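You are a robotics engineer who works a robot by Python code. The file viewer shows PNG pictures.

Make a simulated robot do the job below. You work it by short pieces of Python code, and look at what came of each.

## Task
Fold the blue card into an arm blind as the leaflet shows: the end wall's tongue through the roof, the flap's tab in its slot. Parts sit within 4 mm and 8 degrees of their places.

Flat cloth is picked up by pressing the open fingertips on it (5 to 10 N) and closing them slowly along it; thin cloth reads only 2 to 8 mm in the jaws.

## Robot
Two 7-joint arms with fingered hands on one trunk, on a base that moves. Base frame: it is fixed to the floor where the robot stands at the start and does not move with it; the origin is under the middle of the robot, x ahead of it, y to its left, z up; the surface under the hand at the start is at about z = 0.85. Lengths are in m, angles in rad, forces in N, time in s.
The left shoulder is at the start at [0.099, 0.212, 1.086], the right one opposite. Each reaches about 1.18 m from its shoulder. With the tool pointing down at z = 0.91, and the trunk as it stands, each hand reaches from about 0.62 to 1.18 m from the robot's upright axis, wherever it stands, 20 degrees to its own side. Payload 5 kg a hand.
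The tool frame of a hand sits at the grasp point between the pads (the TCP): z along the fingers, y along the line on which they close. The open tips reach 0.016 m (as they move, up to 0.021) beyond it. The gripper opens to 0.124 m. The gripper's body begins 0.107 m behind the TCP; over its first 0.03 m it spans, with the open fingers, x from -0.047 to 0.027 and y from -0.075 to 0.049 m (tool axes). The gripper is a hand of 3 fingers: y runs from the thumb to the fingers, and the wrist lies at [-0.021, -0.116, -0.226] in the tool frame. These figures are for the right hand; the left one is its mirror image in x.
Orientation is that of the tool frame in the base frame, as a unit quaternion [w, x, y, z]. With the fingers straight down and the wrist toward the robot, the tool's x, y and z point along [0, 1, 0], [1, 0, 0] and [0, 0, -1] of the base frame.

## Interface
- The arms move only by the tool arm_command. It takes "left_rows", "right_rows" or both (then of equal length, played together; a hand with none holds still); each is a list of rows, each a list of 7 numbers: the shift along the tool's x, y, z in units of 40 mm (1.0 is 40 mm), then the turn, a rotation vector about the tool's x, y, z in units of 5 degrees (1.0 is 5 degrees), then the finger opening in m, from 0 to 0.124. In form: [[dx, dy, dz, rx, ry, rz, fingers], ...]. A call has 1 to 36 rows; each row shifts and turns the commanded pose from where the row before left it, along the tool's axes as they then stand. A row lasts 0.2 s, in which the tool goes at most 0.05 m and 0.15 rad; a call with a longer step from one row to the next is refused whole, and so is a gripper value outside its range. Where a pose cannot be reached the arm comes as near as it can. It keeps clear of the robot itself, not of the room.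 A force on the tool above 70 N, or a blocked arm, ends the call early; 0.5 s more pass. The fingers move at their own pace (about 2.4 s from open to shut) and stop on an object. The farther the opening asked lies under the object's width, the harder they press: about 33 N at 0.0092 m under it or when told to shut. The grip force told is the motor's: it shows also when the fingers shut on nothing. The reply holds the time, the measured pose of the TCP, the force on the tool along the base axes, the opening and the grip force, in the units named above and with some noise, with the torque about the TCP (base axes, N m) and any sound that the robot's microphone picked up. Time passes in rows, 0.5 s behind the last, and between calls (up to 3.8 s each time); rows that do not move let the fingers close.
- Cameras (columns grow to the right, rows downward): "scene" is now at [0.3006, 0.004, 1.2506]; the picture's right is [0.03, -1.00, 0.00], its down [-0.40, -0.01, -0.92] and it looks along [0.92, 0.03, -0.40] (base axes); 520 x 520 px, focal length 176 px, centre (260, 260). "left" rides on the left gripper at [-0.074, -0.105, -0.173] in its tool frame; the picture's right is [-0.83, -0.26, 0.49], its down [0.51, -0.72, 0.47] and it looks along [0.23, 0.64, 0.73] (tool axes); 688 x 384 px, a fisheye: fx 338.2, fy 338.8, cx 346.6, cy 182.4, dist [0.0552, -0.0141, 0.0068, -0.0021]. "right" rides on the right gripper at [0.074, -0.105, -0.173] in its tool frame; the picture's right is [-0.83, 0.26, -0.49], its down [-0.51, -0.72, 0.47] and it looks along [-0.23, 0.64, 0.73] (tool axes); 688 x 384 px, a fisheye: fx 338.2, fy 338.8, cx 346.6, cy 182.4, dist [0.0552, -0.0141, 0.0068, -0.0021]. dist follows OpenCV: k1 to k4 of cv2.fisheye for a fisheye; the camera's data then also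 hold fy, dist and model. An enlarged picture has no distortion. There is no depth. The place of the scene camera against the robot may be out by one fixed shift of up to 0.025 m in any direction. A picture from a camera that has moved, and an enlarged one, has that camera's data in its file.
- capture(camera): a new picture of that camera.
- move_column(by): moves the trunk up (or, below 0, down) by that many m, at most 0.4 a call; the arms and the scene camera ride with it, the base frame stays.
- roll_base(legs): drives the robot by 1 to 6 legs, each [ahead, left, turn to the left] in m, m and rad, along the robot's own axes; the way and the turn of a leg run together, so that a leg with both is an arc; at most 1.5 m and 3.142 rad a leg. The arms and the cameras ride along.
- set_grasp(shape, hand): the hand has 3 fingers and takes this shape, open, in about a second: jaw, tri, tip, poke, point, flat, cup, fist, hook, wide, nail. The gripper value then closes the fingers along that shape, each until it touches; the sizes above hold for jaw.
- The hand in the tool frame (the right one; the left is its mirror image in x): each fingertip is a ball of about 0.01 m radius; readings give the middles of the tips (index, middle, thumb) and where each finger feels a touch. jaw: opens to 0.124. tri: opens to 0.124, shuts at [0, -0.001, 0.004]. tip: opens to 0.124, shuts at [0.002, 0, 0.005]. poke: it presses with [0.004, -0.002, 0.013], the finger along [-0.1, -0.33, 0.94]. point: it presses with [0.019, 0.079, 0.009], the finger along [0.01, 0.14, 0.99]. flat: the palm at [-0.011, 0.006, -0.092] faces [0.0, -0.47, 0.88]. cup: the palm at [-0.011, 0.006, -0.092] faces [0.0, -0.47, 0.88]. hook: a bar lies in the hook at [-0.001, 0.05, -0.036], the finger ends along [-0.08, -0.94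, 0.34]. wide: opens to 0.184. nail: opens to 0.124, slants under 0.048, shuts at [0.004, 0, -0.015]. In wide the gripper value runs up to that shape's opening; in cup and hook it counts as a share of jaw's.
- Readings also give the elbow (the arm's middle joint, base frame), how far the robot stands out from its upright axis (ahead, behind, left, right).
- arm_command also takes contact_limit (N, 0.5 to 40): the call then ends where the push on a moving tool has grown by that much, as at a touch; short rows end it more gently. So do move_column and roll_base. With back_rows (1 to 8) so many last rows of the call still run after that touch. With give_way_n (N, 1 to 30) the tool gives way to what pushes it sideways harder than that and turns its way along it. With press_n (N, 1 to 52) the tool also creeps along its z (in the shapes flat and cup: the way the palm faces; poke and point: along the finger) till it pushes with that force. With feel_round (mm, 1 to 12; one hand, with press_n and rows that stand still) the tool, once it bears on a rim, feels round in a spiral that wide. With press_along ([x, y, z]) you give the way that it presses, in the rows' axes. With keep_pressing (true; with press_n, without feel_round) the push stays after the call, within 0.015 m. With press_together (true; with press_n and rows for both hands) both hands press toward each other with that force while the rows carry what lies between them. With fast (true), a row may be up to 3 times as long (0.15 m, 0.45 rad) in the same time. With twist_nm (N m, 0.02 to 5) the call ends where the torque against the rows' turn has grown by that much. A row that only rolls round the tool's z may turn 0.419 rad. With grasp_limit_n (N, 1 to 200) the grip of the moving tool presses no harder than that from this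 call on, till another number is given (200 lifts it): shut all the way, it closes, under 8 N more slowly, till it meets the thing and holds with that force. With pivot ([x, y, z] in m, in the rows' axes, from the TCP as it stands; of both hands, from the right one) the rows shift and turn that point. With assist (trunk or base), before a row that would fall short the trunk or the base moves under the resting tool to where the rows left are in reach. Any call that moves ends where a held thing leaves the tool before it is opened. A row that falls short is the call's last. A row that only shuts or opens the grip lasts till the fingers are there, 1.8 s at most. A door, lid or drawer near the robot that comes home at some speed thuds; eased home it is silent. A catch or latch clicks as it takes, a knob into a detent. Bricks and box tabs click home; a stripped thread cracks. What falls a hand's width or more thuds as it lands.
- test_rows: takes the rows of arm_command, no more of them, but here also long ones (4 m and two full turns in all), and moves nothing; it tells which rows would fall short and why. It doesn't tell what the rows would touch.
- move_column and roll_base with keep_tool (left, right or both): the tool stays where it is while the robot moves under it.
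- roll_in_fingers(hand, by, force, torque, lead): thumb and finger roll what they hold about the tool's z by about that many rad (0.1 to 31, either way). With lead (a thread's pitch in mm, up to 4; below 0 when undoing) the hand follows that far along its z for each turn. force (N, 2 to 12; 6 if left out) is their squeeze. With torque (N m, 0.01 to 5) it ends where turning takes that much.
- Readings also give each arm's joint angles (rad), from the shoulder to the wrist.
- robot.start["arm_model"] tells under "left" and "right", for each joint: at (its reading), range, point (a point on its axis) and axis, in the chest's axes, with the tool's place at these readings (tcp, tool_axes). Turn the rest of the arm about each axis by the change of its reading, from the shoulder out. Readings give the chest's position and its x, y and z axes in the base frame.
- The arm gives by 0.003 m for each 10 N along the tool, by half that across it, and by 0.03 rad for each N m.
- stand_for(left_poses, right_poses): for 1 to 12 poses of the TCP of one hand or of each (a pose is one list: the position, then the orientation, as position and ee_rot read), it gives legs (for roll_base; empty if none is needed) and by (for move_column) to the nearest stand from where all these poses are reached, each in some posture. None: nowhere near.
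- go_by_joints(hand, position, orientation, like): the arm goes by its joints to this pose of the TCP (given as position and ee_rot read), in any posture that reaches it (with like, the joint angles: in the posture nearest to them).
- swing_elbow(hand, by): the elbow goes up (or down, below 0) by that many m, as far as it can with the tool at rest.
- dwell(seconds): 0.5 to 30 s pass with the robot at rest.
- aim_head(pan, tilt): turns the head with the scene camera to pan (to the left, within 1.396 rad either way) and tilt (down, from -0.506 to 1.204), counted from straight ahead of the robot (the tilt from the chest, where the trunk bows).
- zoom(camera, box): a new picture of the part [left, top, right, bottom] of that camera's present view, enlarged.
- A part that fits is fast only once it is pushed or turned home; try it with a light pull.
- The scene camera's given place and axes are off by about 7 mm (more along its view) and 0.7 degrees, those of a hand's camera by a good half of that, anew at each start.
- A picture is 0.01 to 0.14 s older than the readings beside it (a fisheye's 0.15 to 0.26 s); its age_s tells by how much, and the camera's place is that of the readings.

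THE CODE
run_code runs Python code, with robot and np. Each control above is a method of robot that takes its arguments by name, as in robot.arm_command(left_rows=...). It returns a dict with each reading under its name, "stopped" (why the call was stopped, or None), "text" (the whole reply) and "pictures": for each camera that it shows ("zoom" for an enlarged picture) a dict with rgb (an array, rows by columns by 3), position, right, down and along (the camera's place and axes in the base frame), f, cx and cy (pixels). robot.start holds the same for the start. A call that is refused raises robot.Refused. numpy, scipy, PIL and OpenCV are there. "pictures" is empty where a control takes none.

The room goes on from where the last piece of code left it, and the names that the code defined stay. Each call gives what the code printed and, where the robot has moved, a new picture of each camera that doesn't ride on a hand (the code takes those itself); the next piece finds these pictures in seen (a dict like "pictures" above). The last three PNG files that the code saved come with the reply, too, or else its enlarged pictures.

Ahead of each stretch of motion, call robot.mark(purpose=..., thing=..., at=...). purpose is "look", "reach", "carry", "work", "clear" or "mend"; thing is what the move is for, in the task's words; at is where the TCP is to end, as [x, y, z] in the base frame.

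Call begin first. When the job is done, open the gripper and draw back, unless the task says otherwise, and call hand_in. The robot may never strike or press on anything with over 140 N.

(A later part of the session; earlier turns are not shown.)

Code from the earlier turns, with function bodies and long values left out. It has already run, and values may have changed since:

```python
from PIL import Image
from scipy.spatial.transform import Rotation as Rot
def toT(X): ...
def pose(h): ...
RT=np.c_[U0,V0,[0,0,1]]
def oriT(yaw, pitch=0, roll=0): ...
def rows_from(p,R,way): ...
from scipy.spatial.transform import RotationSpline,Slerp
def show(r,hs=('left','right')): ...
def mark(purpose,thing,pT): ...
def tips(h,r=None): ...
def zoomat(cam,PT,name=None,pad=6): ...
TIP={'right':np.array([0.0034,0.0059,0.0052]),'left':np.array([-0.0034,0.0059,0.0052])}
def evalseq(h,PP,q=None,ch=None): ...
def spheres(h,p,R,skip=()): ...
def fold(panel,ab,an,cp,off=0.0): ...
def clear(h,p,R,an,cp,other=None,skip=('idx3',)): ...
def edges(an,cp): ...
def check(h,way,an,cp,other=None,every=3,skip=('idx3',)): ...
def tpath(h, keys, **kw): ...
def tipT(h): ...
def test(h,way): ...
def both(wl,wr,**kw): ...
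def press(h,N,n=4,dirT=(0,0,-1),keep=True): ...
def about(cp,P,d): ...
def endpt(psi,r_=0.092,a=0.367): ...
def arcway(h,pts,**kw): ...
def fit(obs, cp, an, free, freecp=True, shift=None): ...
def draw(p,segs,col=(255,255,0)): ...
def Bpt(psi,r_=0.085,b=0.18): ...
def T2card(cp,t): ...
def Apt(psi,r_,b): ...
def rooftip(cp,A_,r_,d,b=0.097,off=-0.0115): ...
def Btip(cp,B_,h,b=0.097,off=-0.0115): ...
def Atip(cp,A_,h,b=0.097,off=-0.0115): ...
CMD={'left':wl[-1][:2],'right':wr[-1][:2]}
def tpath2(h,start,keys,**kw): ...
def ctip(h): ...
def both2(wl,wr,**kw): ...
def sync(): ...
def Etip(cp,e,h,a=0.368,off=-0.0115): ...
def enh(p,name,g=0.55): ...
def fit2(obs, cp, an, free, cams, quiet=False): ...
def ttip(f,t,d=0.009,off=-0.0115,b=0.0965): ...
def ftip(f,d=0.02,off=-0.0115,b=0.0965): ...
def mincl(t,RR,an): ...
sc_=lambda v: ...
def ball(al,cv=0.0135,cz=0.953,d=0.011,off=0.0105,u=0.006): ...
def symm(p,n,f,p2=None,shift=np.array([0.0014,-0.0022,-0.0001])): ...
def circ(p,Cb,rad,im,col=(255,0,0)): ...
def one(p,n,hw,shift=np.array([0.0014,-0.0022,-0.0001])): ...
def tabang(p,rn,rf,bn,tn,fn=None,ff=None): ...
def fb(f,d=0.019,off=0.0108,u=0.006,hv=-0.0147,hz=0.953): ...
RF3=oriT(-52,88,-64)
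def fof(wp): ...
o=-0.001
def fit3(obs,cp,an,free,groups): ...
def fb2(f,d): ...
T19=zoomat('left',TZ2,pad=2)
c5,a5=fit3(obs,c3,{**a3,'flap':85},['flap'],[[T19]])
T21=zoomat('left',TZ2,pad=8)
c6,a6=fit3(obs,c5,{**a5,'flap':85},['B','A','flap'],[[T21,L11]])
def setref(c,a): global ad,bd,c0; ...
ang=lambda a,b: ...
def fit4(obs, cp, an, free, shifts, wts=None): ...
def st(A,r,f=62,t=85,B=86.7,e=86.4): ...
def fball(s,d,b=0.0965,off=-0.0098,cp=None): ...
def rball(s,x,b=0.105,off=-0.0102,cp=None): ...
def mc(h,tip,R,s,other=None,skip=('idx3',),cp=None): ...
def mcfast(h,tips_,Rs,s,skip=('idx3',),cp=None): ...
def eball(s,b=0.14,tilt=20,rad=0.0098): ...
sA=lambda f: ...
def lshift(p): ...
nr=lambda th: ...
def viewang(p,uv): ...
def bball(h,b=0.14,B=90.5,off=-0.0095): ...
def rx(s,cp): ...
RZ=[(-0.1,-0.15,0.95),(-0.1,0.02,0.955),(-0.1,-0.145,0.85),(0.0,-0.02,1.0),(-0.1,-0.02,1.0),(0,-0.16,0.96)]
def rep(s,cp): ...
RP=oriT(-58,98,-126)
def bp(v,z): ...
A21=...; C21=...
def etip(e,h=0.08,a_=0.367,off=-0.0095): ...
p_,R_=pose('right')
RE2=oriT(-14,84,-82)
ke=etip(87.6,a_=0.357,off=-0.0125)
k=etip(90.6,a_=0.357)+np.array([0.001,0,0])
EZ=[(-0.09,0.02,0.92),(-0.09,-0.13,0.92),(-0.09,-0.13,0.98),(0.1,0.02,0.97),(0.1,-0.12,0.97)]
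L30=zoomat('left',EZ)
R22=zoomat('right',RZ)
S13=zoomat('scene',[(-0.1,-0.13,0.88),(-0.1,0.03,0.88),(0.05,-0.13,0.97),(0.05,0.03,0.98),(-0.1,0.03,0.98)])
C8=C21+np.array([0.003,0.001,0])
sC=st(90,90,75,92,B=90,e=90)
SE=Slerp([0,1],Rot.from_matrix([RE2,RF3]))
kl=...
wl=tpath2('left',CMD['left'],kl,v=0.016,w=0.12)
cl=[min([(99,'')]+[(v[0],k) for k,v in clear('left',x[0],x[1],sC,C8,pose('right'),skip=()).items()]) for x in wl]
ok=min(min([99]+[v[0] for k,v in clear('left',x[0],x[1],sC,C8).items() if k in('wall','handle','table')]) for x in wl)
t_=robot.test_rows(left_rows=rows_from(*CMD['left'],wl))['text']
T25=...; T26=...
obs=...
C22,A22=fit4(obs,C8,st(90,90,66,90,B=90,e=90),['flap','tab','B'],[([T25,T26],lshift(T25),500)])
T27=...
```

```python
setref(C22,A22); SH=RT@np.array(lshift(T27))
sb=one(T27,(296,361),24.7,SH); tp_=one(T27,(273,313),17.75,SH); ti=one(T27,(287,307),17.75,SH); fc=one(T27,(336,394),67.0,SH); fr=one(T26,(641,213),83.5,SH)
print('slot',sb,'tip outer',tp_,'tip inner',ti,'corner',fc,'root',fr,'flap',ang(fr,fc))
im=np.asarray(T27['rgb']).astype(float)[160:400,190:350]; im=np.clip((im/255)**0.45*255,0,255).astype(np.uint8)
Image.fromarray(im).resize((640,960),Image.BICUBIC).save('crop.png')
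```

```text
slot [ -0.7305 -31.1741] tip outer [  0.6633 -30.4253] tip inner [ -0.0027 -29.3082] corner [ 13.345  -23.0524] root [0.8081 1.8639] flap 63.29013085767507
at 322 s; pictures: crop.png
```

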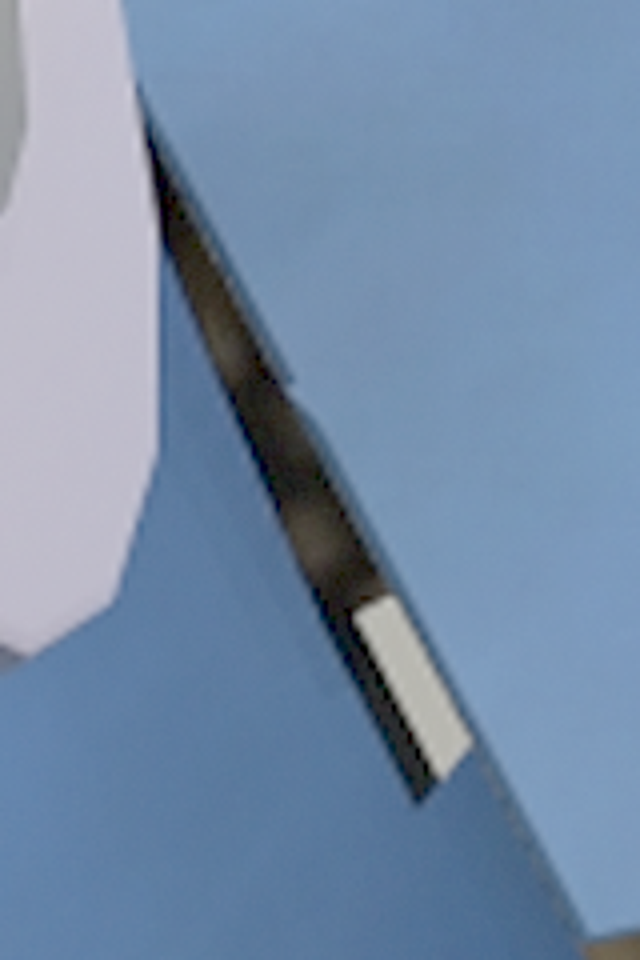

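```python
C8=C22.copy(); p_,R_=pose('right'); CMD['right']=(p_,R_)
k=ctip('right')+np.array([0,0.001,0]); mark('work','the roof',k)
r=both2(None,tpath2('right',CMD['right'],[(k,R_)],n=4),press_n=15,press_along=[float(x) for x in R_.T@np.array([0,0,-1.0])],keep_pressing=True)
CMD['left']=pose('left'); u1=-0.011
def fb3(f,d): return fb(f,d=d,off=0.009,u=u1,hv=0.0172,hz=0.9535)
kl=[(fb3(65,0.024),RF3),(fb3(78,0.022),RF3)]
wl=tpath2('left',CMD['left'],kl,n=6)
mark('work',"the flap's tab into its slot",kl[-1][0])
r=both2(wl+[wl[-1]]*3,None,contact_limit=5)
TZ3=[(-0.07,0.008,0.912),(-0.07,0.028,0.912),(0.1,0.028,0.93),(-0.09,0.005,0.962),(0.1,0.01,0.962)]
T28=zoomat('left',TZ3,pad=6); enh(T28,'T28.png',0.5)
T29=zoomat('left',[(-0.025,0.008,0.917),(-0.025,0.02,0.917),(-0.025,0.02,0.932),(0.005,0.02,0.93),(0.005,0.008,0.917)],pad=2); enh(T29,'T29.png',0.4)
```

```text
t 323.0 stopped: None
left T [-0.0149  0.0433  0.9343] F_T [0.1506 0.1316 0.1   ] gap 0.0 elbowT [-0.6228  0.1042  1.0666] q [1.166, 0.925, -1.299, 1.48, 0.545, 0.763, 1.724]
right T [-0.0081 -0.1136  0.9644] F_T [ 0.5159 -1.8066 14.    ] gap 0.0001 elbowT [ 0.094  -0.7823  1.0737] q [1.243, 0.904, -1.41, 2.176, -0.703, -0.536, 1.705]
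  | right_touch: [[0.0033, -0.003, 0.008], -, -]
  | right joints allow a turn about the tool's z of: [2.618, -4.887]
  | stops so far: 1
left meas-cmd [0.0012 0.0014 0.0023] tip [-0.0129  0.0393  0.9394] 
right meas-cmd [-0.0011 -0.0009 -0.0007] tip [-0.0102 -0.1083  0.964 ] 
t 325.4 stopped: None
left T [-0.0156  0.035   0.9279] F_T [0.2164 0.0563 0.4   ] gap 0.0 elbowT [-0.6259  0.1011  1.0577] q [1.154, 0.92, -1.293, 1.489, 0.541, 0.754, 1.698]
right T [-0.0083 -0.1136  0.9649] F_T [ 0.8172 -1.5434 16.7   ] gap 0.0001 elbowT [ 0.094  -0.7823  1.0737] q [1.243, 0.904, -1.408, 2.176, -0.703, -0.536, 1.707]
  | left_mean force: [0.4, 0.36, -0.17]
  | left_touch: [[-0.0051, -0.0044, 0.0116], -, -]
  | right_mean force: [-0.1, -1.34, 15.76]
  | right_touch: [[0.005, -0.0036, 0.0077], -, -]
  | left joints allow a turn about the tool's z of: [5.76, -1.222]
  | stops so far: 1
left meas-cmd [-0.0025  0.0005 -0.001 ] tip [-0.0146  0.0302  0.9316] [ 0.0644  0.5343 -0.17  ]
right meas-cmd [-0.0013 -0.0009 -0.0002] tip [-0.013  -0.1081  0.9638] [ 0.8063 -1.0749 15.76  ]
at 325 s; pictures: scene, T28.png, T29.png
```

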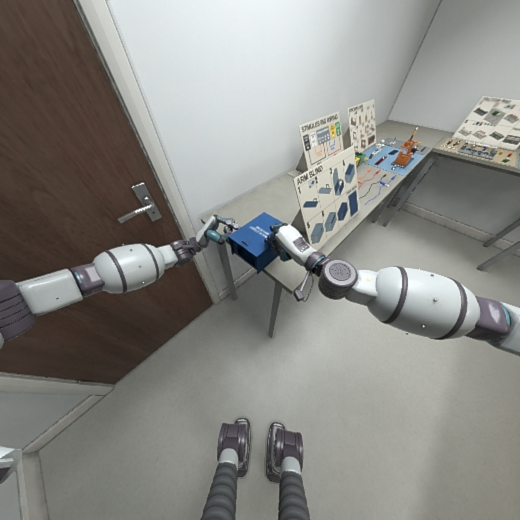

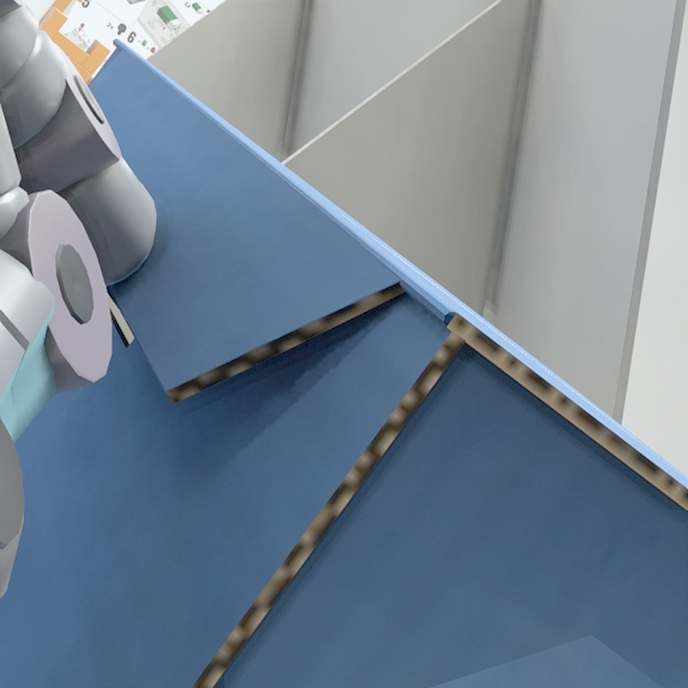

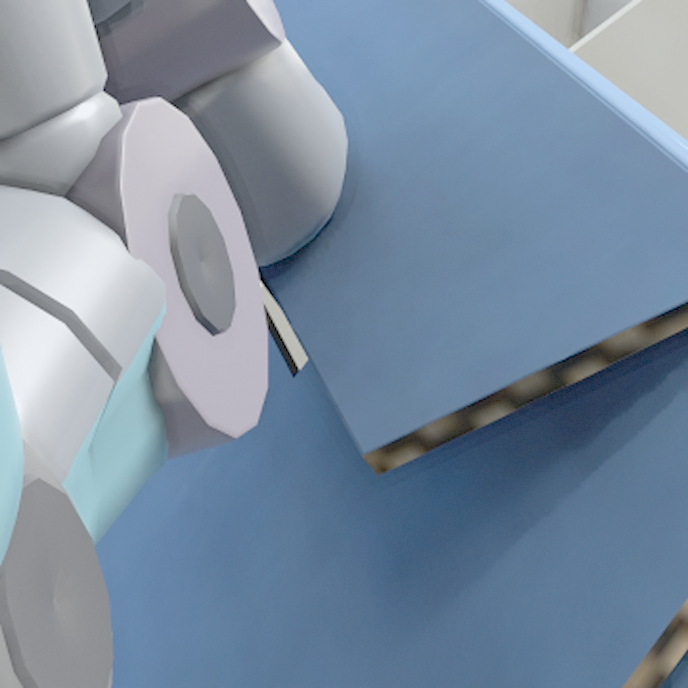

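```python
def flapang(p,corner,root,c,a):
    setref(c,a); SH=RT@np.array(lshift(p)); fc=one(p,corner,67.0,SH); fr=one(p,root,83.5,SH); return round(ang(fr,fc),1),fr.round(1),fc.round(1)
print(flapang(T28,(167,392),(399,282),C22,A22))
k=ctip('left')+np.array([0.0015,-0.0045,0.0012])
mark('work',"the flap's tab into its slot",k)
wl=tpath2('left',CMD['left'],[(k,RF3)],n=4,ease=False)
r=both2(wl+[wl[-1]]*3,None,contact_limit=9)
T30=zoomat('left',TZ3,pad=6); enh(T30,'T30.png',0.5)
```

```text
(np.float64(76.0), array([0.4, 0.2]), array([  7.1, -26.7]))
t 327.5 stopped: None
left T [-0.0132  0.0291  0.9287] F_T [-0.6856  1.3928  0.2   ] gap 0.0 elbowT [-0.6232  0.098   1.0609] q [1.15, 0.918, -1.29, 1.499, 0.545, 0.745, 1.691]
right T [-0.009  -0.1137  0.9647] F_T [ 0.3947 -0.4519 12.9   ] gap 0.0001 elbowT [ 0.0928 -0.7835  1.0748] q [1.246, 0.904, -1.408, 2.178, -0.696, -0.536, 1.702]
  | left_mean force: [0.22, 1.5, -0.12]
  | left_touch: [[-0.0059, -0.003, 0.0105], -, -]
  | right_mean force: [0.02, -1.54, 15.61]
  | right_touch: [[0.0053, -0.0052, 0.0079], -, -]
  | left joints allow a turn about the tool's z of: [5.934, -1.222]
  | heard: click
  | stops so far: 1
left meas-cmd [-0.0015 -0.0008 -0.0014] tip [-0.0103  0.0262  0.9333] [-0.8212  1.2744 -0.12  ]
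right meas-cmd [-0.002  -0.001  -0.0004] tip [-0.0133 -0.1097  0.9621] [ 1.0282 -1.1466 15.61  ]
at 327 s; pictures: scene, T30.png
```

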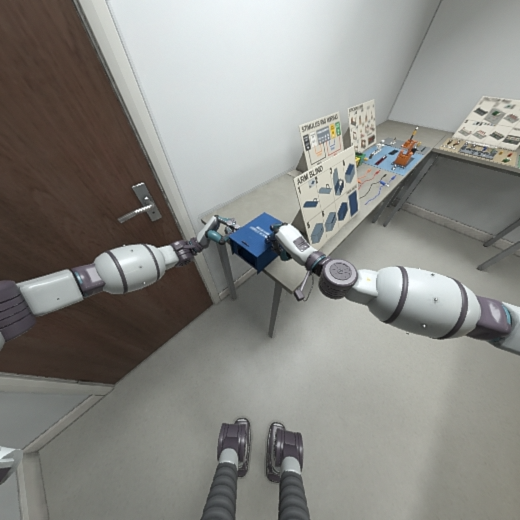

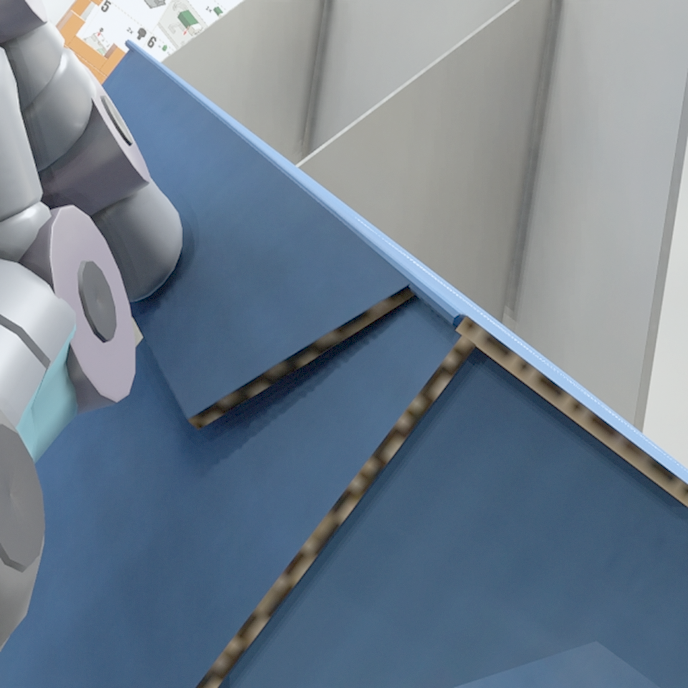

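```python
print(flapang(T30,(190,420),(409,286),C22,A22))
k=ctip('left')+np.array([0.0,-0.0032,0.0002])
mark('work',"the flap's tab into its slot",k)
wl=tpath2('left',CMD['left'],[(k,RF3)],n=3,ease=False)
r=both2(wl+[wl[-1]]*4,None,contact_limit=7)
T31=zoomat('left',TZ3,pad=6); enh(T31,'T31.png',0.5)
```

```text
(np.float64(82.9), array([-1.7,  0.3]), array([  1.8, -27.1]))
t 329.4 stopped: None
left T [-0.0127  0.0285  0.9298] F_T [-0.0442  3.5466  0.9   ] gap 0.0 elbowT [-0.6232  0.098   1.0609] q [1.148, 0.918, -1.288, 1.504, 0.546, 0.74, 1.688]
right T [-0.0089 -0.1157  0.9655] F_T [-0.1056 -2.6151 14.1   ] gap 0.0001 elbowT [ 0.0928 -0.7835  1.0748] q [1.244, 0.906, -1.408, 2.178, -0.698, -0.536, 1.702]
  | left_mean force: [3.25, 2.46, -0.1]
  | left_touch: [[-0.0059, -0.0024, 0.0098], -, -]
  | right_mean force: [-2.04, -3.13, 15.86]
  | right_touch: [[0.0055, -0.0044, 0.0083], -, -]
  | left joints allow a turn about the tool's z of: [5.934, -1.222]
  | heard: click
  | stops so far: 1
left meas-cmd [-0.0011  0.0017 -0.0005] tip [-0.0099  0.0255  0.9344] [ 0.8291  3.9908 -0.1   ]
right meas-cmd [-0.0019 -0.0031  0.0004] tip [-0.0133 -0.1119  0.9638] [ 0.5229 -3.6993 15.86  ]
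at 329 s; pictures: scene, T31.png
```

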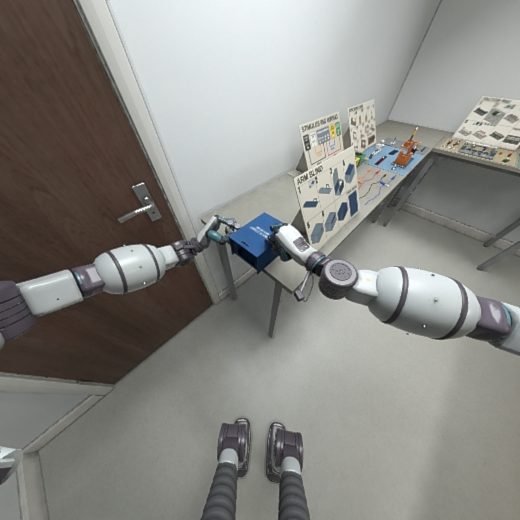

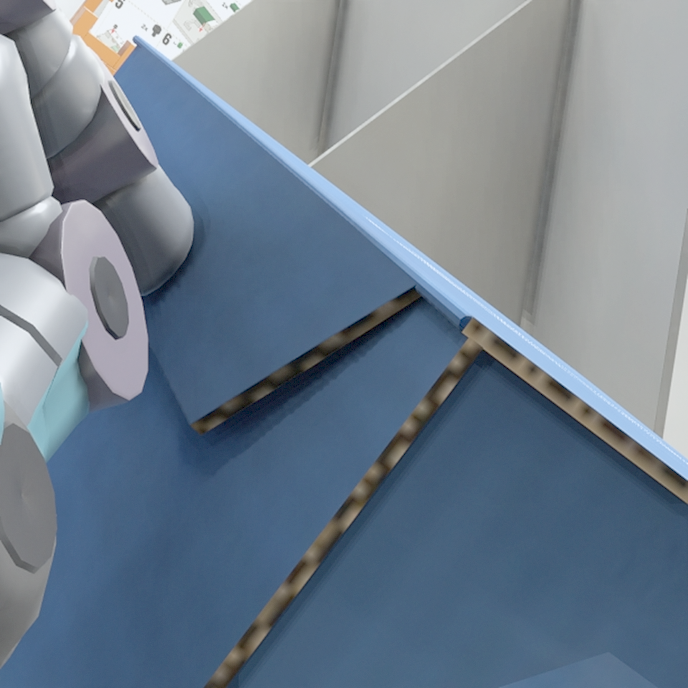

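```python
print(flapang(T31,(193,425),(414,287),C22,A22), 'first try:',flapang(T19,(271,476),(493,354),c5,a5),flapang(T21,(243,449),(437,356),c6,a6))
k=ctip('left')+np.array([0.0,-0.003,0.0])
mark('work',"the flap's tab into its slot",k)
wl=tpath2('left',CMD['left'],[(k,RF3)],n=3,ease=False)
r=both2(wl+[wl[-1]]*4,None,contact_limit=5)
T32=zoomat('left',TZ3,pad=6); enh(T32,'T32.png',0.5)
T33=zoomat('left',[(-0.095,0.005,0.92),(-0.055,0.018,0.92),(-0.095,0.005,0.958),(-0.06,0.018,0.958)],pad=2); enh(T33,'T33.png',0.45)
```

```text
(np.float64(83.4), array([-2.6,  0.7]), array([  0.6, -26.7])) first try: (np.float64(83.4), array([-3. ,  0.3]), array([  0.2, -27.8])) (np.float64(83.1), array([-3.2,  0.8]), array([  0.3, -27.8]))
t 331.4 stopped: None
left T [-0.013   0.0268  0.9297] F_T [ 0.5505  6.0578 -0.5   ] gap 0.0 elbowT [-0.6272  0.0966  1.0573] q [1.143, 0.918, -1.285, 1.51, 0.55, 0.735, 1.682]
right T [-0.0088 -0.1147  0.9648] F_T [-1.1807 -5.9444 14.6   ] gap 0.0001 elbowT [ 0.0955 -0.7842  1.0751] q [1.244, 0.906, -1.408, 2.18, -0.698, -0.536, 1.702]
  | left_mean force: [5.38, 3.4, -0.03]
  | left_touch: [[-0.0073, 0.0002, 0.0123], -, -]
  | right_mean force: [-3.28, -3.61, 15.18]
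  | right_touch: [[0.0036, -0.0043, 0.0079], -, -]
  | left joints allow a turn about the tool's z of: [5.934, -1.222]
  | stops so far: 1
left meas-cmd [-0.0013  0.003  -0.0006] tip [-0.0106  0.0235  0.9353] [ 1.8148  6.1001 -0.03  ]
right meas-cmd [-0.0018 -0.002  -0.0003] tip [-0.0123 -0.1099  0.9627] [-0.0952 -4.8766 15.18  ]
at 331 s; pictures: scene, T32.png, T33.png
```

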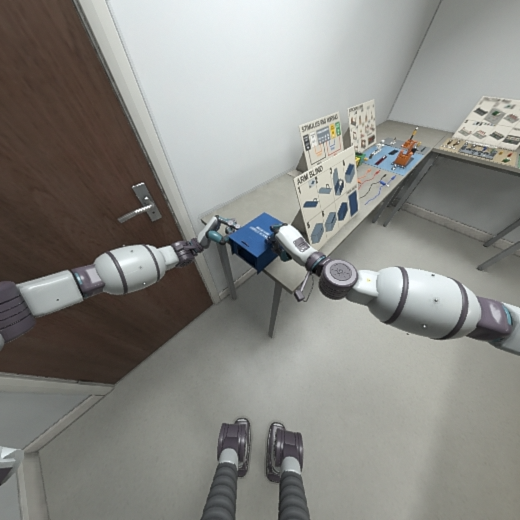

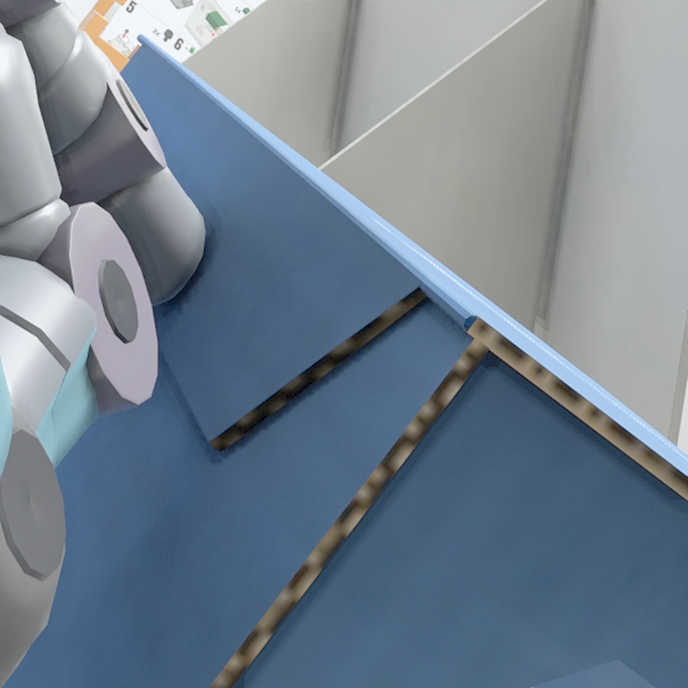

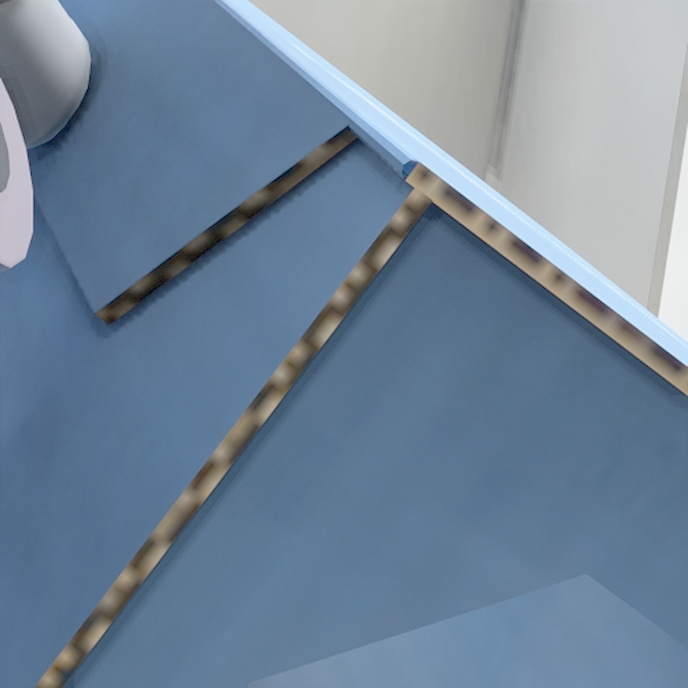

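```python
print(flapang(T32,(209,442),(420,288),C22,A22))
r=robot.dwell(seconds=8); show(r,('left',))
k=ctip('left')+np.array([0.0,0.006,0.0])
mark('clear',"the flap",k)
wl=tpath2('left',CMD['left'],[(k,RF3)],n=6,ease=False)
r=both2(wl+[wl[-1]]*3,None)
T34=zoomat('left',TZ3,pad=6); enh(T34,'T34.png',0.5)
```

```text
(np.float64(87.8), array([-3.5,  0.8]), array([ -2.4, -27. ]))
t 339.4 stopped: None
left T [-0.0135  0.0287  0.9313] F_T [0.2431 9.9056 1.4   ] gap 0.0 elbowT [-0.6225  0.0985  1.0585] q [1.145, 0.92, -1.285, 1.508, 0.55, 0.738, 1.686]
  | left_mean force: [7.17, 6.47, 1.52]
  | left_touch: [[-0.009, -0.0033, 0.0131], -, -]
  | right_mean force: [-7.19, -5.36, 14.8]
  | right_touch: [[0.005, -0.0022, 0.0083], -, -]
  | stops so far: 1
t 341.5 stopped: None
left T [-0.0121  0.0316  0.9302] F_T [ 0.8959  2.7744 -0.2   ] gap 0.0 elbowT [-0.6241  0.0981  1.0596] q [1.15, 0.918, -1.288, 1.497, 0.543, 0.745, 1.693]
right T [-0.0089 -0.1156  0.9633] F_T [-2.1225 -7.2983 15.3   ] gap 0.0001 elbowT [ 0.0928 -0.7861  1.0725] q [1.236, 0.908, -1.405, 2.178, -0.709, -0.531, 1.707]
  | left_mean force: [2.73, 1.48, 0.42]
  | left_touch: [[-0.0105, -0.0053, 0.0121], -, -]
  | right_mean force: [-5.97, -4.44, 14.89]
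  | right_touch: [[0.0038, -0.0005, 0.0093], -, -]
  | left joints allow a turn about the tool's z of: [5.934, -1.222]
  | stops so far: 1
left meas-cmd [-0.0004  0.0018 -0.0001] tip [-0.02    0.0251  0.9317] [1.0823 2.9107 0.42  ]
right meas-cmd [-0.0019 -0.0029 -0.0018] tip [-0.012  -0.1086  0.9636] [-1.5749 -7.2715 14.89  ]
at 342 s; pictures: scene, T34.png
```

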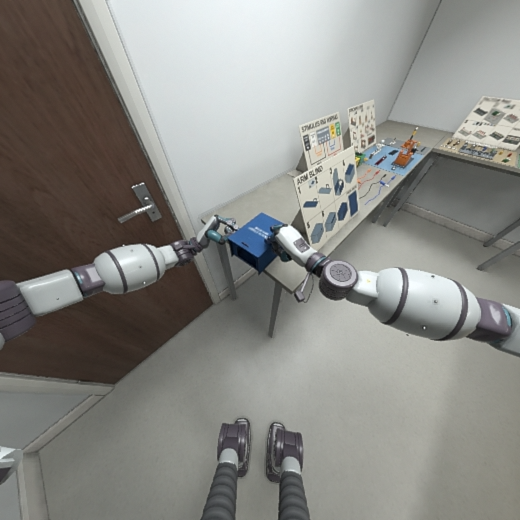

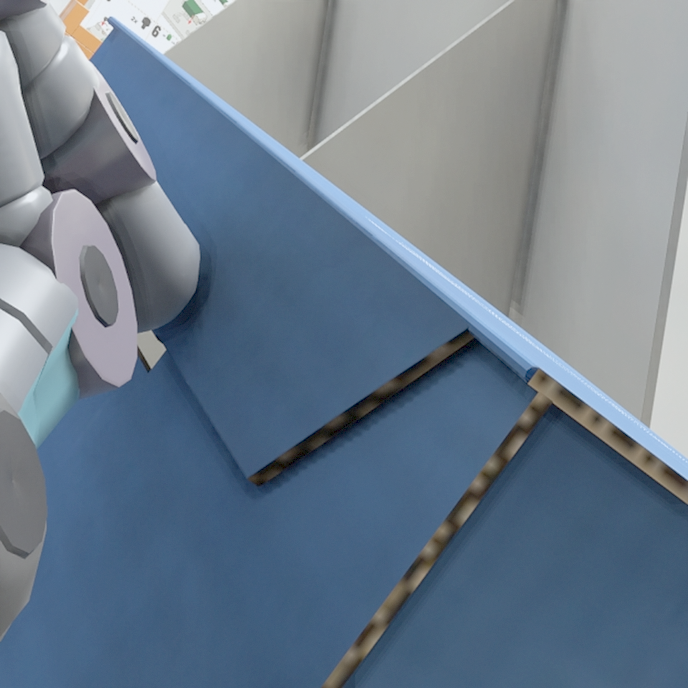

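```python
k=ctip('left')+np.array([-0.002,0.018,0.001])
mark('clear',"the flap",k)
wl=tpath2('left',CMD['left'],[(k,RF3)],n=7)
r=both2(wl+[wl[-1]]*6,None); print(r['left_fingertips'])
T35=zoomat('left',TZ3,pad=6); enh(T35,'T35.png',0.5)
R23=zoomat('right',RZ); enh(R23,'R23.png',0.6)
S14=zoomat('scene',[(-0.1,-0.13,0.88),(-0.1,0.03,0.88),(0.05,-0.13,0.97),(0.05,0.03,0.98),(-0.1,0.03,0.98)]); enh(S14,'S14.png',0.6)
```

```text
t 344.8 stopped: None
left T [-0.0148  0.048   0.9303] F_T [ 0.1593 -0.7903  0.2   ] gap 0.0 elbowT [-0.6208  0.1015  1.0625] q [1.168, 0.918, -1.297, 1.459, 0.527, 0.771, 1.728]
right T [-0.0088 -0.1147  0.9623] F_T [-0.567 -3.151 16.8  ] gap 0.0001 elbowT [ 0.0956 -0.7836  1.0711] q [1.236, 0.904, -1.403, 2.175, -0.709, -0.531, 1.707]
  | left_mean force: [0.04, 0.27, -0.02]
  | right_mean force: [-3.37, -2.05, 14.63]
  | right_touch: [[0.0044, -0.0011, 0.0088], -, -]
  | left joints allow a turn about the tool's z of: [1.92, -1.222]
  | stops so far: 1
left meas-cmd [-0.0011  0.0003 -0.001 ] tip [-0.0123  0.0446  0.9354] [-0.1475  0.2297 -0.02  ]
right meas-cmd [-0.0018 -0.002  -0.0028] tip [-0.0119 -0.1076  0.9626] [-1.1893 -3.761  14.63  ]
[[-0.0048, 0.0022, 0.004], [0.0136, -0.0047, -0.0562], [-0.0086, -0.0042, -0.0503]]
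at 345 s; pictures: scene, T35.png, R23.png, S14.png
```

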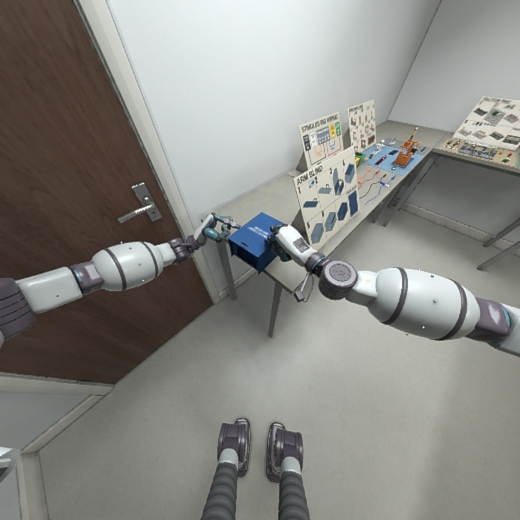

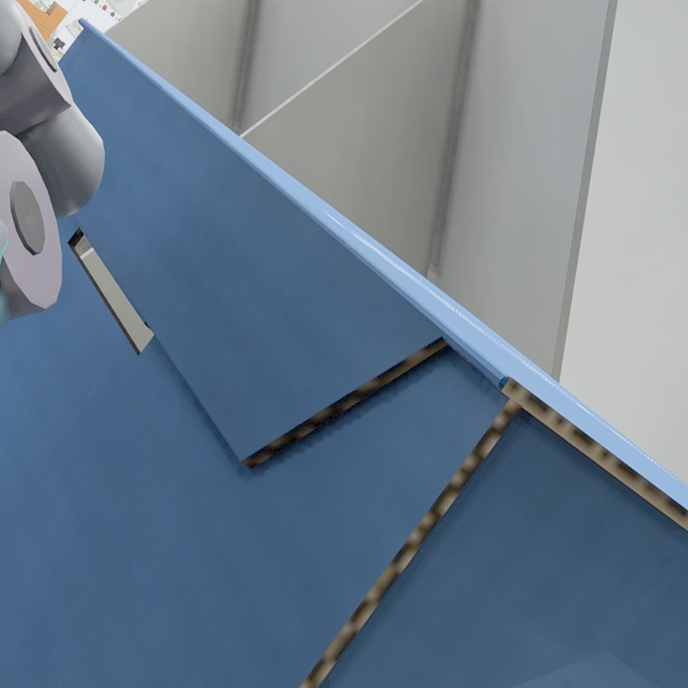

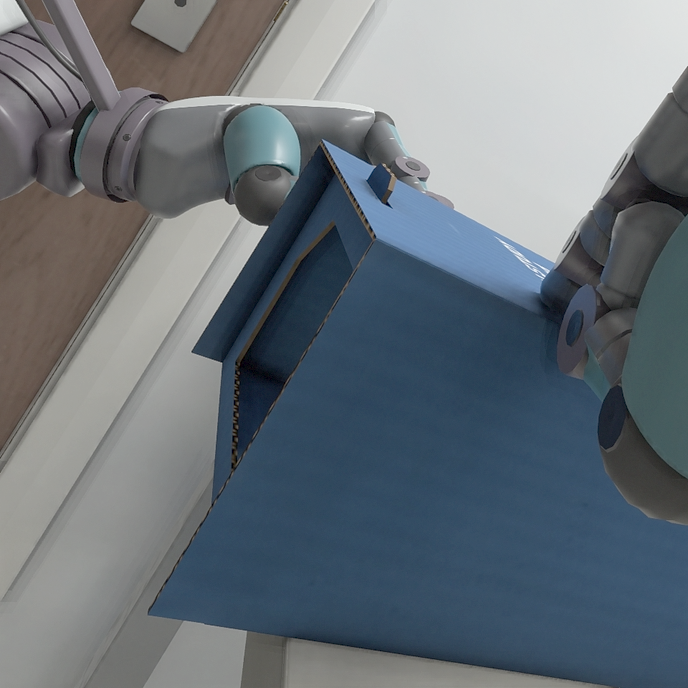

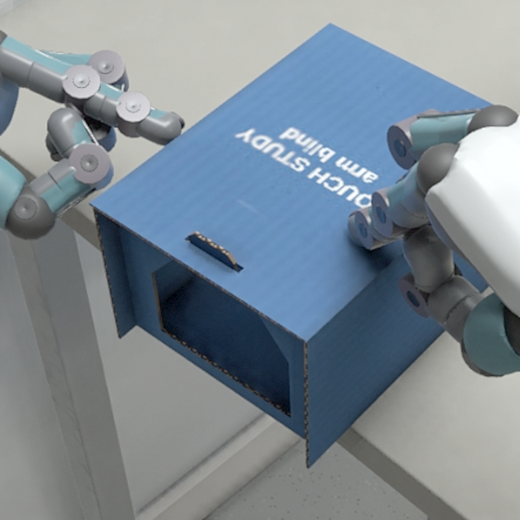

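```python
print(flapang(T35,(240,461),(441,337),C22,A22))
CMD['right']=pose('right'); R_=CMD['right'][1]; z0=toT(tips('right'))[0]
k=ctip('right')+np.array([-0.0005,-0.003,0.0055]); mark('clear','the roof',k)
wr=tpath2('right',CMD['right'],[(k,R_)],n=10,ease=False)
r=both2(None,wr+[wr[-1]]*3); print(toT(tips('right'))[0]-z0)
T36=zoomat('left',TZ3,pad=6); enh(T36,'T36.png',0.5)
R24=zoomat('right',RZ); enh(R24,'R24.png',0.6)
```

```text
(np.float64(86.6), array([-5.5, -0.2]), array([ -3.8, -29. ]))
t 347.5 stopped: None
left T [-0.0135  0.0487  0.9298] F_T [ 0.0753  0.0658 -0.3   ] gap 0.0 elbowT [-0.6208  0.1015  1.0625] q [1.168, 0.918, -1.297, 1.459, 0.527, 0.771, 1.728]
right T [-0.0088 -0.117   0.9638] F_T [-0.1125  0.4328  6.6   ] gap 0.0001 elbowT [ 0.0927 -0.7861  1.0749] q [1.236, 0.908, -1.403, 2.182, -0.696, -0.534, 1.696]
  | left_mean force: [-0.45, 0.36, 0.07]
  | right_mean force: [0.78, 0.89, 7.18]
  | right_touch: [[0.0038, -0.0023, 0.0085], -, -]
  | right joints allow a turn about the tool's z of: [2.269, -4.887]
  | stops so far: 1
left meas-cmd [ 0.0001  0.001  -0.0015] tip [-0.0111  0.0453  0.9349] [-0.5757 -0.0249  0.07  ]
right meas-cmd [ 0.0004  0.0007 -0.004 ] tip [-0.012  -0.11    0.9641] [0.0019 1.1834 7.18  ]
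[-0.0001 -0.0023  0.0015]
at 348 s; pictures: scene, T36.png, R24.png
```

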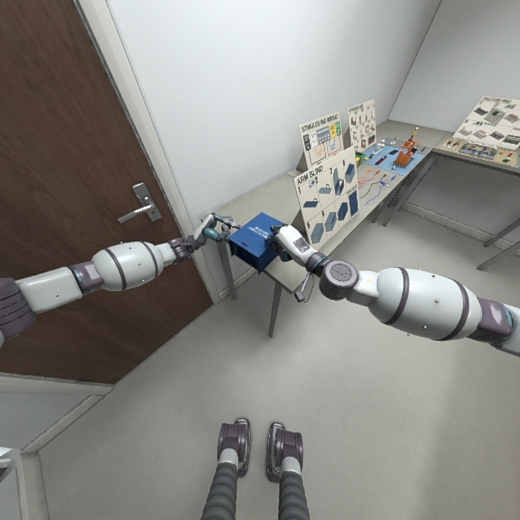

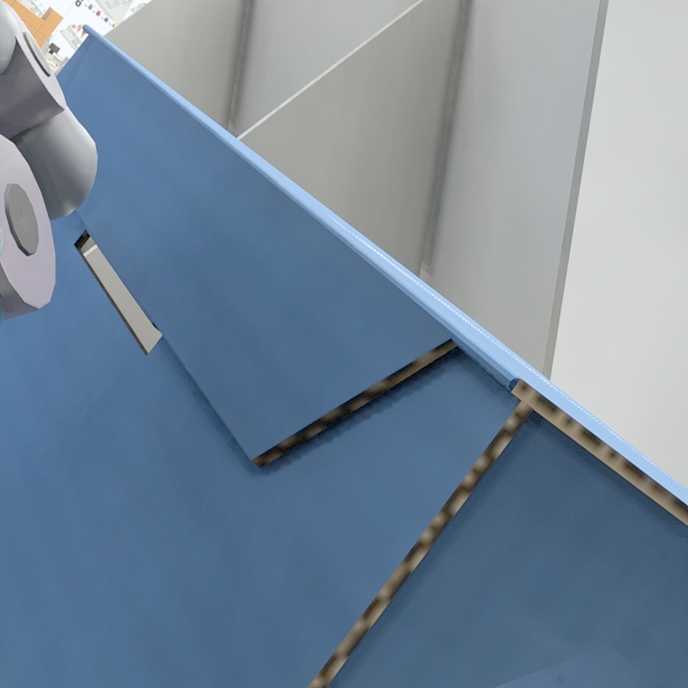

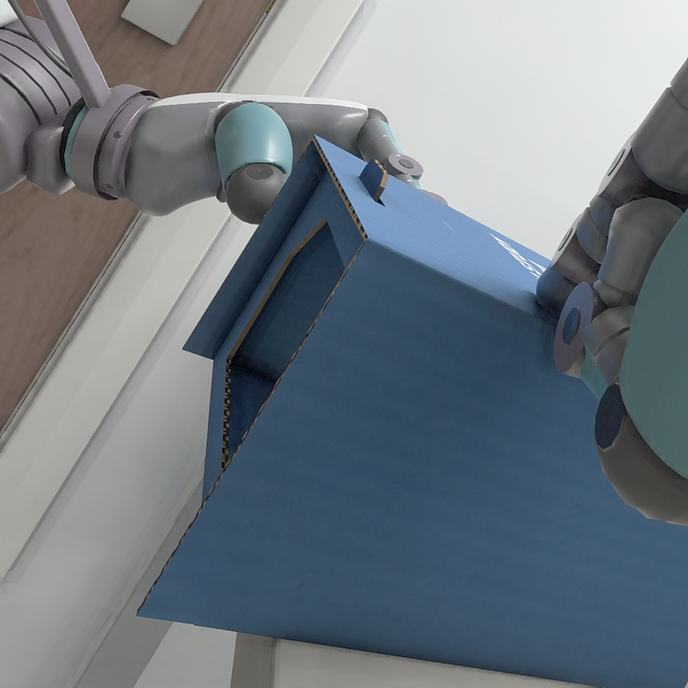

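```python
import inspect
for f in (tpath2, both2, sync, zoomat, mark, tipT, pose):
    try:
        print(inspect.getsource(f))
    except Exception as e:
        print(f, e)
print(tipT('right'), tipT('left'))
print(CMD)
p=zoomat('left',TZ3,pad=6)
print(type(p))
```

```text
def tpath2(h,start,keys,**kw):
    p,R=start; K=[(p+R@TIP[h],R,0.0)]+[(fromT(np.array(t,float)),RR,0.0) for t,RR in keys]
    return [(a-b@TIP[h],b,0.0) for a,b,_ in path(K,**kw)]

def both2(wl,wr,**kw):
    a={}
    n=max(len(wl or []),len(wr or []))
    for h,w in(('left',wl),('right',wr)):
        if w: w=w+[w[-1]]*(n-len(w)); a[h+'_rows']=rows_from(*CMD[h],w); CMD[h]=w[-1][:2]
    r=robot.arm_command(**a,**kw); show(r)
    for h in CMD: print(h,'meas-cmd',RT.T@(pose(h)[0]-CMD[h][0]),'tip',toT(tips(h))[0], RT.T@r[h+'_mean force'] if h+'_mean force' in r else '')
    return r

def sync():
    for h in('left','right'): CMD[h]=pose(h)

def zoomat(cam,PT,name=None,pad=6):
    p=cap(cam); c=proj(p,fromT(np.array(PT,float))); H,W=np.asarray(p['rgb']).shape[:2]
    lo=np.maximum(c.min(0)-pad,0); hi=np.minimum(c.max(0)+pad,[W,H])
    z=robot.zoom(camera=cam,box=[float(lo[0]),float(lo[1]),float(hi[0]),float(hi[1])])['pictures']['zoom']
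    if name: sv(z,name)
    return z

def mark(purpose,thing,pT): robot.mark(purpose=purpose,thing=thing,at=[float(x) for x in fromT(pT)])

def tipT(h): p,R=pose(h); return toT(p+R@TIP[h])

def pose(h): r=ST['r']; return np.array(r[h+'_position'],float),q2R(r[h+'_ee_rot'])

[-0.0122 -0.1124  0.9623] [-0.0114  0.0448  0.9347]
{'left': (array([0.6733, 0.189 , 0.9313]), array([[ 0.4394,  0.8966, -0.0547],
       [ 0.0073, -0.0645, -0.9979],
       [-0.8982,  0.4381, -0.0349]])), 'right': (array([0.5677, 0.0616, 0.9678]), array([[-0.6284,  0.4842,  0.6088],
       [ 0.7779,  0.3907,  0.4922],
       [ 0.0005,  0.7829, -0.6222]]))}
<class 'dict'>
at 348 s; pictures: 662_zoom.png
```

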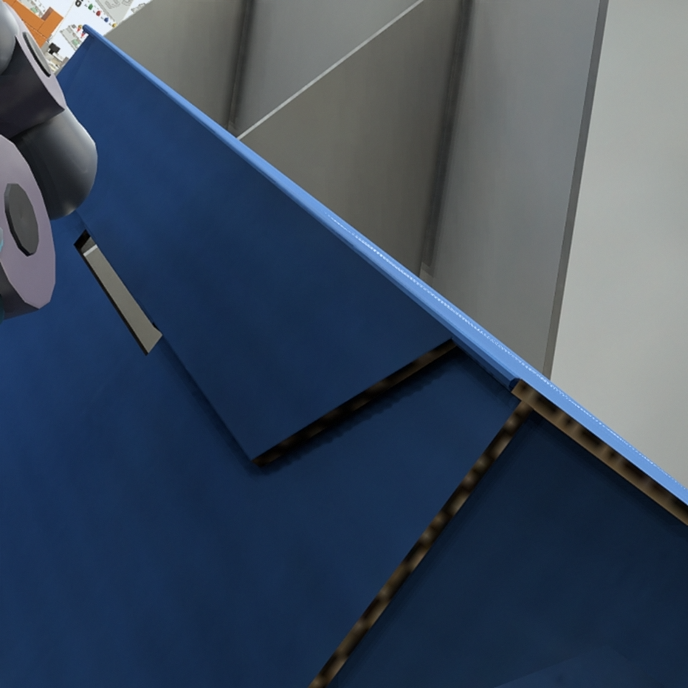

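```python
pc,Rc=CMD['right']
t0=toT(pc+Rc@TIP['right']); print('cmd tip',t0)
mark('clear','roof of the blue card',toT(pc)+np.array([0,0,0.005]))
d=Rc.T@np.array([0,0,1.0])
rows=[list(d*0.0005/0.04)+[0,0,0,0.0] for i in range(10)]+[[0,0,0,0,0,0,0.0]]*4
r=robot.arm_command(right_rows=rows); show(r)
print(r['text'])
print(tipT('right'))
z=zoomat('left',TZ3,name='U1',pad=6)
```

```text
cmd tip [-0.0126 -0.1131  0.9663]
t 350.4 stopped: None
left T [-0.0134  0.0489  0.9294] F_T [0.8752 0.3662 0.1   ] gap 0.0 elbowT [-0.6208  0.1015  1.0625] q [1.168, 0.918, -1.297, 1.459, 0.527, 0.771, 1.728]
right T [-0.0087 -0.1154  0.9656] F_T [-0.1316  0.1506  1.8   ] gap 0.0001 elbowT [ 0.0949 -0.7846  1.0753] q [1.243, 0.909, -1.405, 2.187, -0.681, -0.536, 1.686]
  | left_mean force: [0.11, 0.07, 0.01]
  | right_mean force: [0.28, 0.53, 0.82]
  | right_touch: [[0.0038, -0.0038, 0.0096], -, -]
  | right joints allow a turn about the tool's z of: [2.269, -4.887]
  | stops so far: 1
time_s: 350.4
left_position: [0.6742, 0.1897, 0.9294]
left_ee_rot: [0.578, 0.623, 0.364, -0.382]
left_force: [0.9, -0.3, 0.1]
left_mean force: [0.11, 0.07, 0.01]
left_wrist_torque: [0.0, 0.02, 0.04]
left_finger_gap: 0.0
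left_gripper_force: 0.1
left_shape: poke
left_fingertips: [[-0.0048, 0.0022, 0.004], [0.0136, -0.0047, -0.0562], [-0.0086, -0.0042, -0.0503]]
left_joint angles: [1.168, 0.918, -1.297, 1.459, 0.527, 0.771, 1.728]
left_elbow: [0.2514, 0.629, 1.0625]
right_position: [0.5697, 0.0629, 0.9656]
right_ee_rot: [0.186, 0.389, 0.814, 0.39]
right_force: [0.0, 0.2, 1.8]
right_mean force: [0.28, 0.53, 0.82]
right_wrist_torque: [0.01, 0.03, -0.01]
right_finger_gap: 0.0001
right_gripper_force: 0.2
right_shape: poke
right_fingertips: [[0.0039, 0.0029, 0.0045], [-0.0128, -0.0032, -0.0572], [0.0074, -0.0058, -0.0502]]
right_touch: [[0.0038, -0.0038, 0.0096], -, -]
right_joint angles: [1.243, 0.909, -1.405, 2.187, -0.681, -0.536, 1.686]
right_elbow: [0.2074, -0.5092, 1.0753]
right joints allow a turn about the tool's z of: [2.269, -4.887]
trunk travel left (down, up): [-0.475, 0.088]
robot x, y, heading: [-0.0657, 0.0753, -0.052]
stands out: [0.792, 0.26, 0.657, 0.649]
chest position: [-0.0249, 0.0733, 1.2916]
chest axes: [[0.9198, -0.0493, -0.3892], [0.0535, 0.9986, 0.0], [0.3887, -0.0208, 0.9211]]
head pan, tilt: [0.099, 0.899]
stops so far: 1
[-0.012  -0.1108  0.9641]
Traceback (most recent call last):
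  File "code191", line 9, in <module>
    z=zoomat('left',TZ3,name='U1',pad=6)
  File "code13", line 15, in zoomat
    if name: sv(z,name)
             ~~^^^^^^^^
  File "code1", line 9, in sv
    Image.fromarray(np.asarray(p['rgb']).astype(np.uint8)).save(name)
    ~~~~~~~~~~~~~~~~~~~~~~~~~~~~~~~~~~~~~~~~~~~~~~~~~~~~~~~~~~~^^^^^^
ValueError: unknown file extension:
at 350 s; pictures: scene, 665_zoom.png
```

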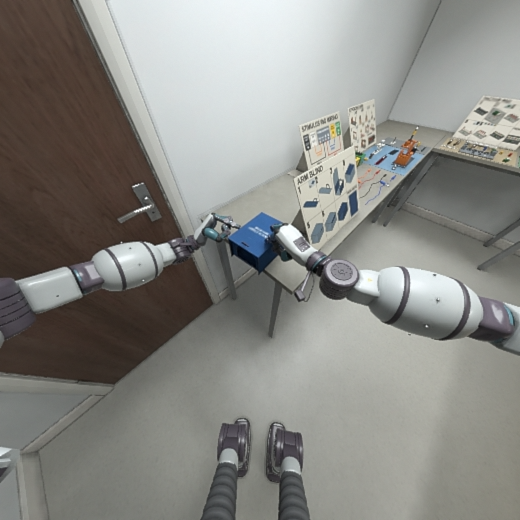

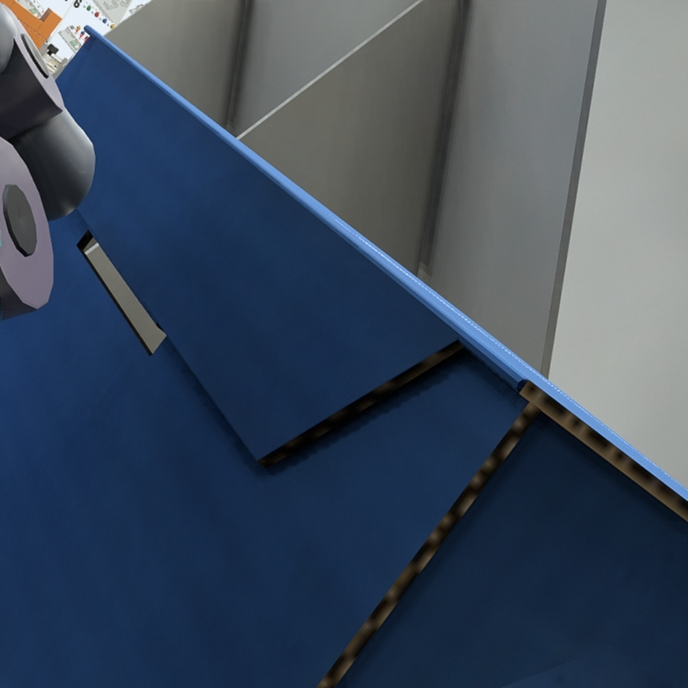

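```python
pc,Rc=CMD['right']
d=Rc.T@np.array([0,0,1.0])
mark('clear','roof of the blue card',toT(pose('right')[0])+np.array([0,0,0.0025]))
rows=[list(d*0.0005/0.04)+[0,0,0,0.0] for i in range(5)]+[[0,0,0,0,0,0,0.0]]*8
r=robot.arm_command(right_rows=rows); show(r)
print(tipT('right'))
z=zoomat('left',TZ3,name='U2.png',pad=6)
z=zoomat('right',RZ,name='U3.png',pad=6)
```

```text
t 353.1 stopped: None
left T [-0.0121  0.0482  0.9291] F_T [-0.1411  0.0095  0.4   ] gap 0.0 elbowT [-0.6208  0.1015  1.0625] q [1.168, 0.918, -1.297, 1.459, 0.527, 0.771, 1.728]
right T [-0.0088 -0.1157  0.9687] F_T [-0.245  -0.4796  0.1   ] gap 0.0001 elbowT [ 0.0981 -0.7846  1.0765] q [1.248, 0.911, -1.405, 2.19, -0.672, -0.538, 1.681]
  | left_mean force: [0.08, -0.04, 0.22]
  | right_mean force: [-0.17, -0.05, -0.11]
  | right joints allow a turn about the tool's z of: [2.269, -4.887]
  | stops so far: 1
[-0.0122 -0.1111  0.9672]
at 353 s; pictures: scene, U2.png, U3.png
```

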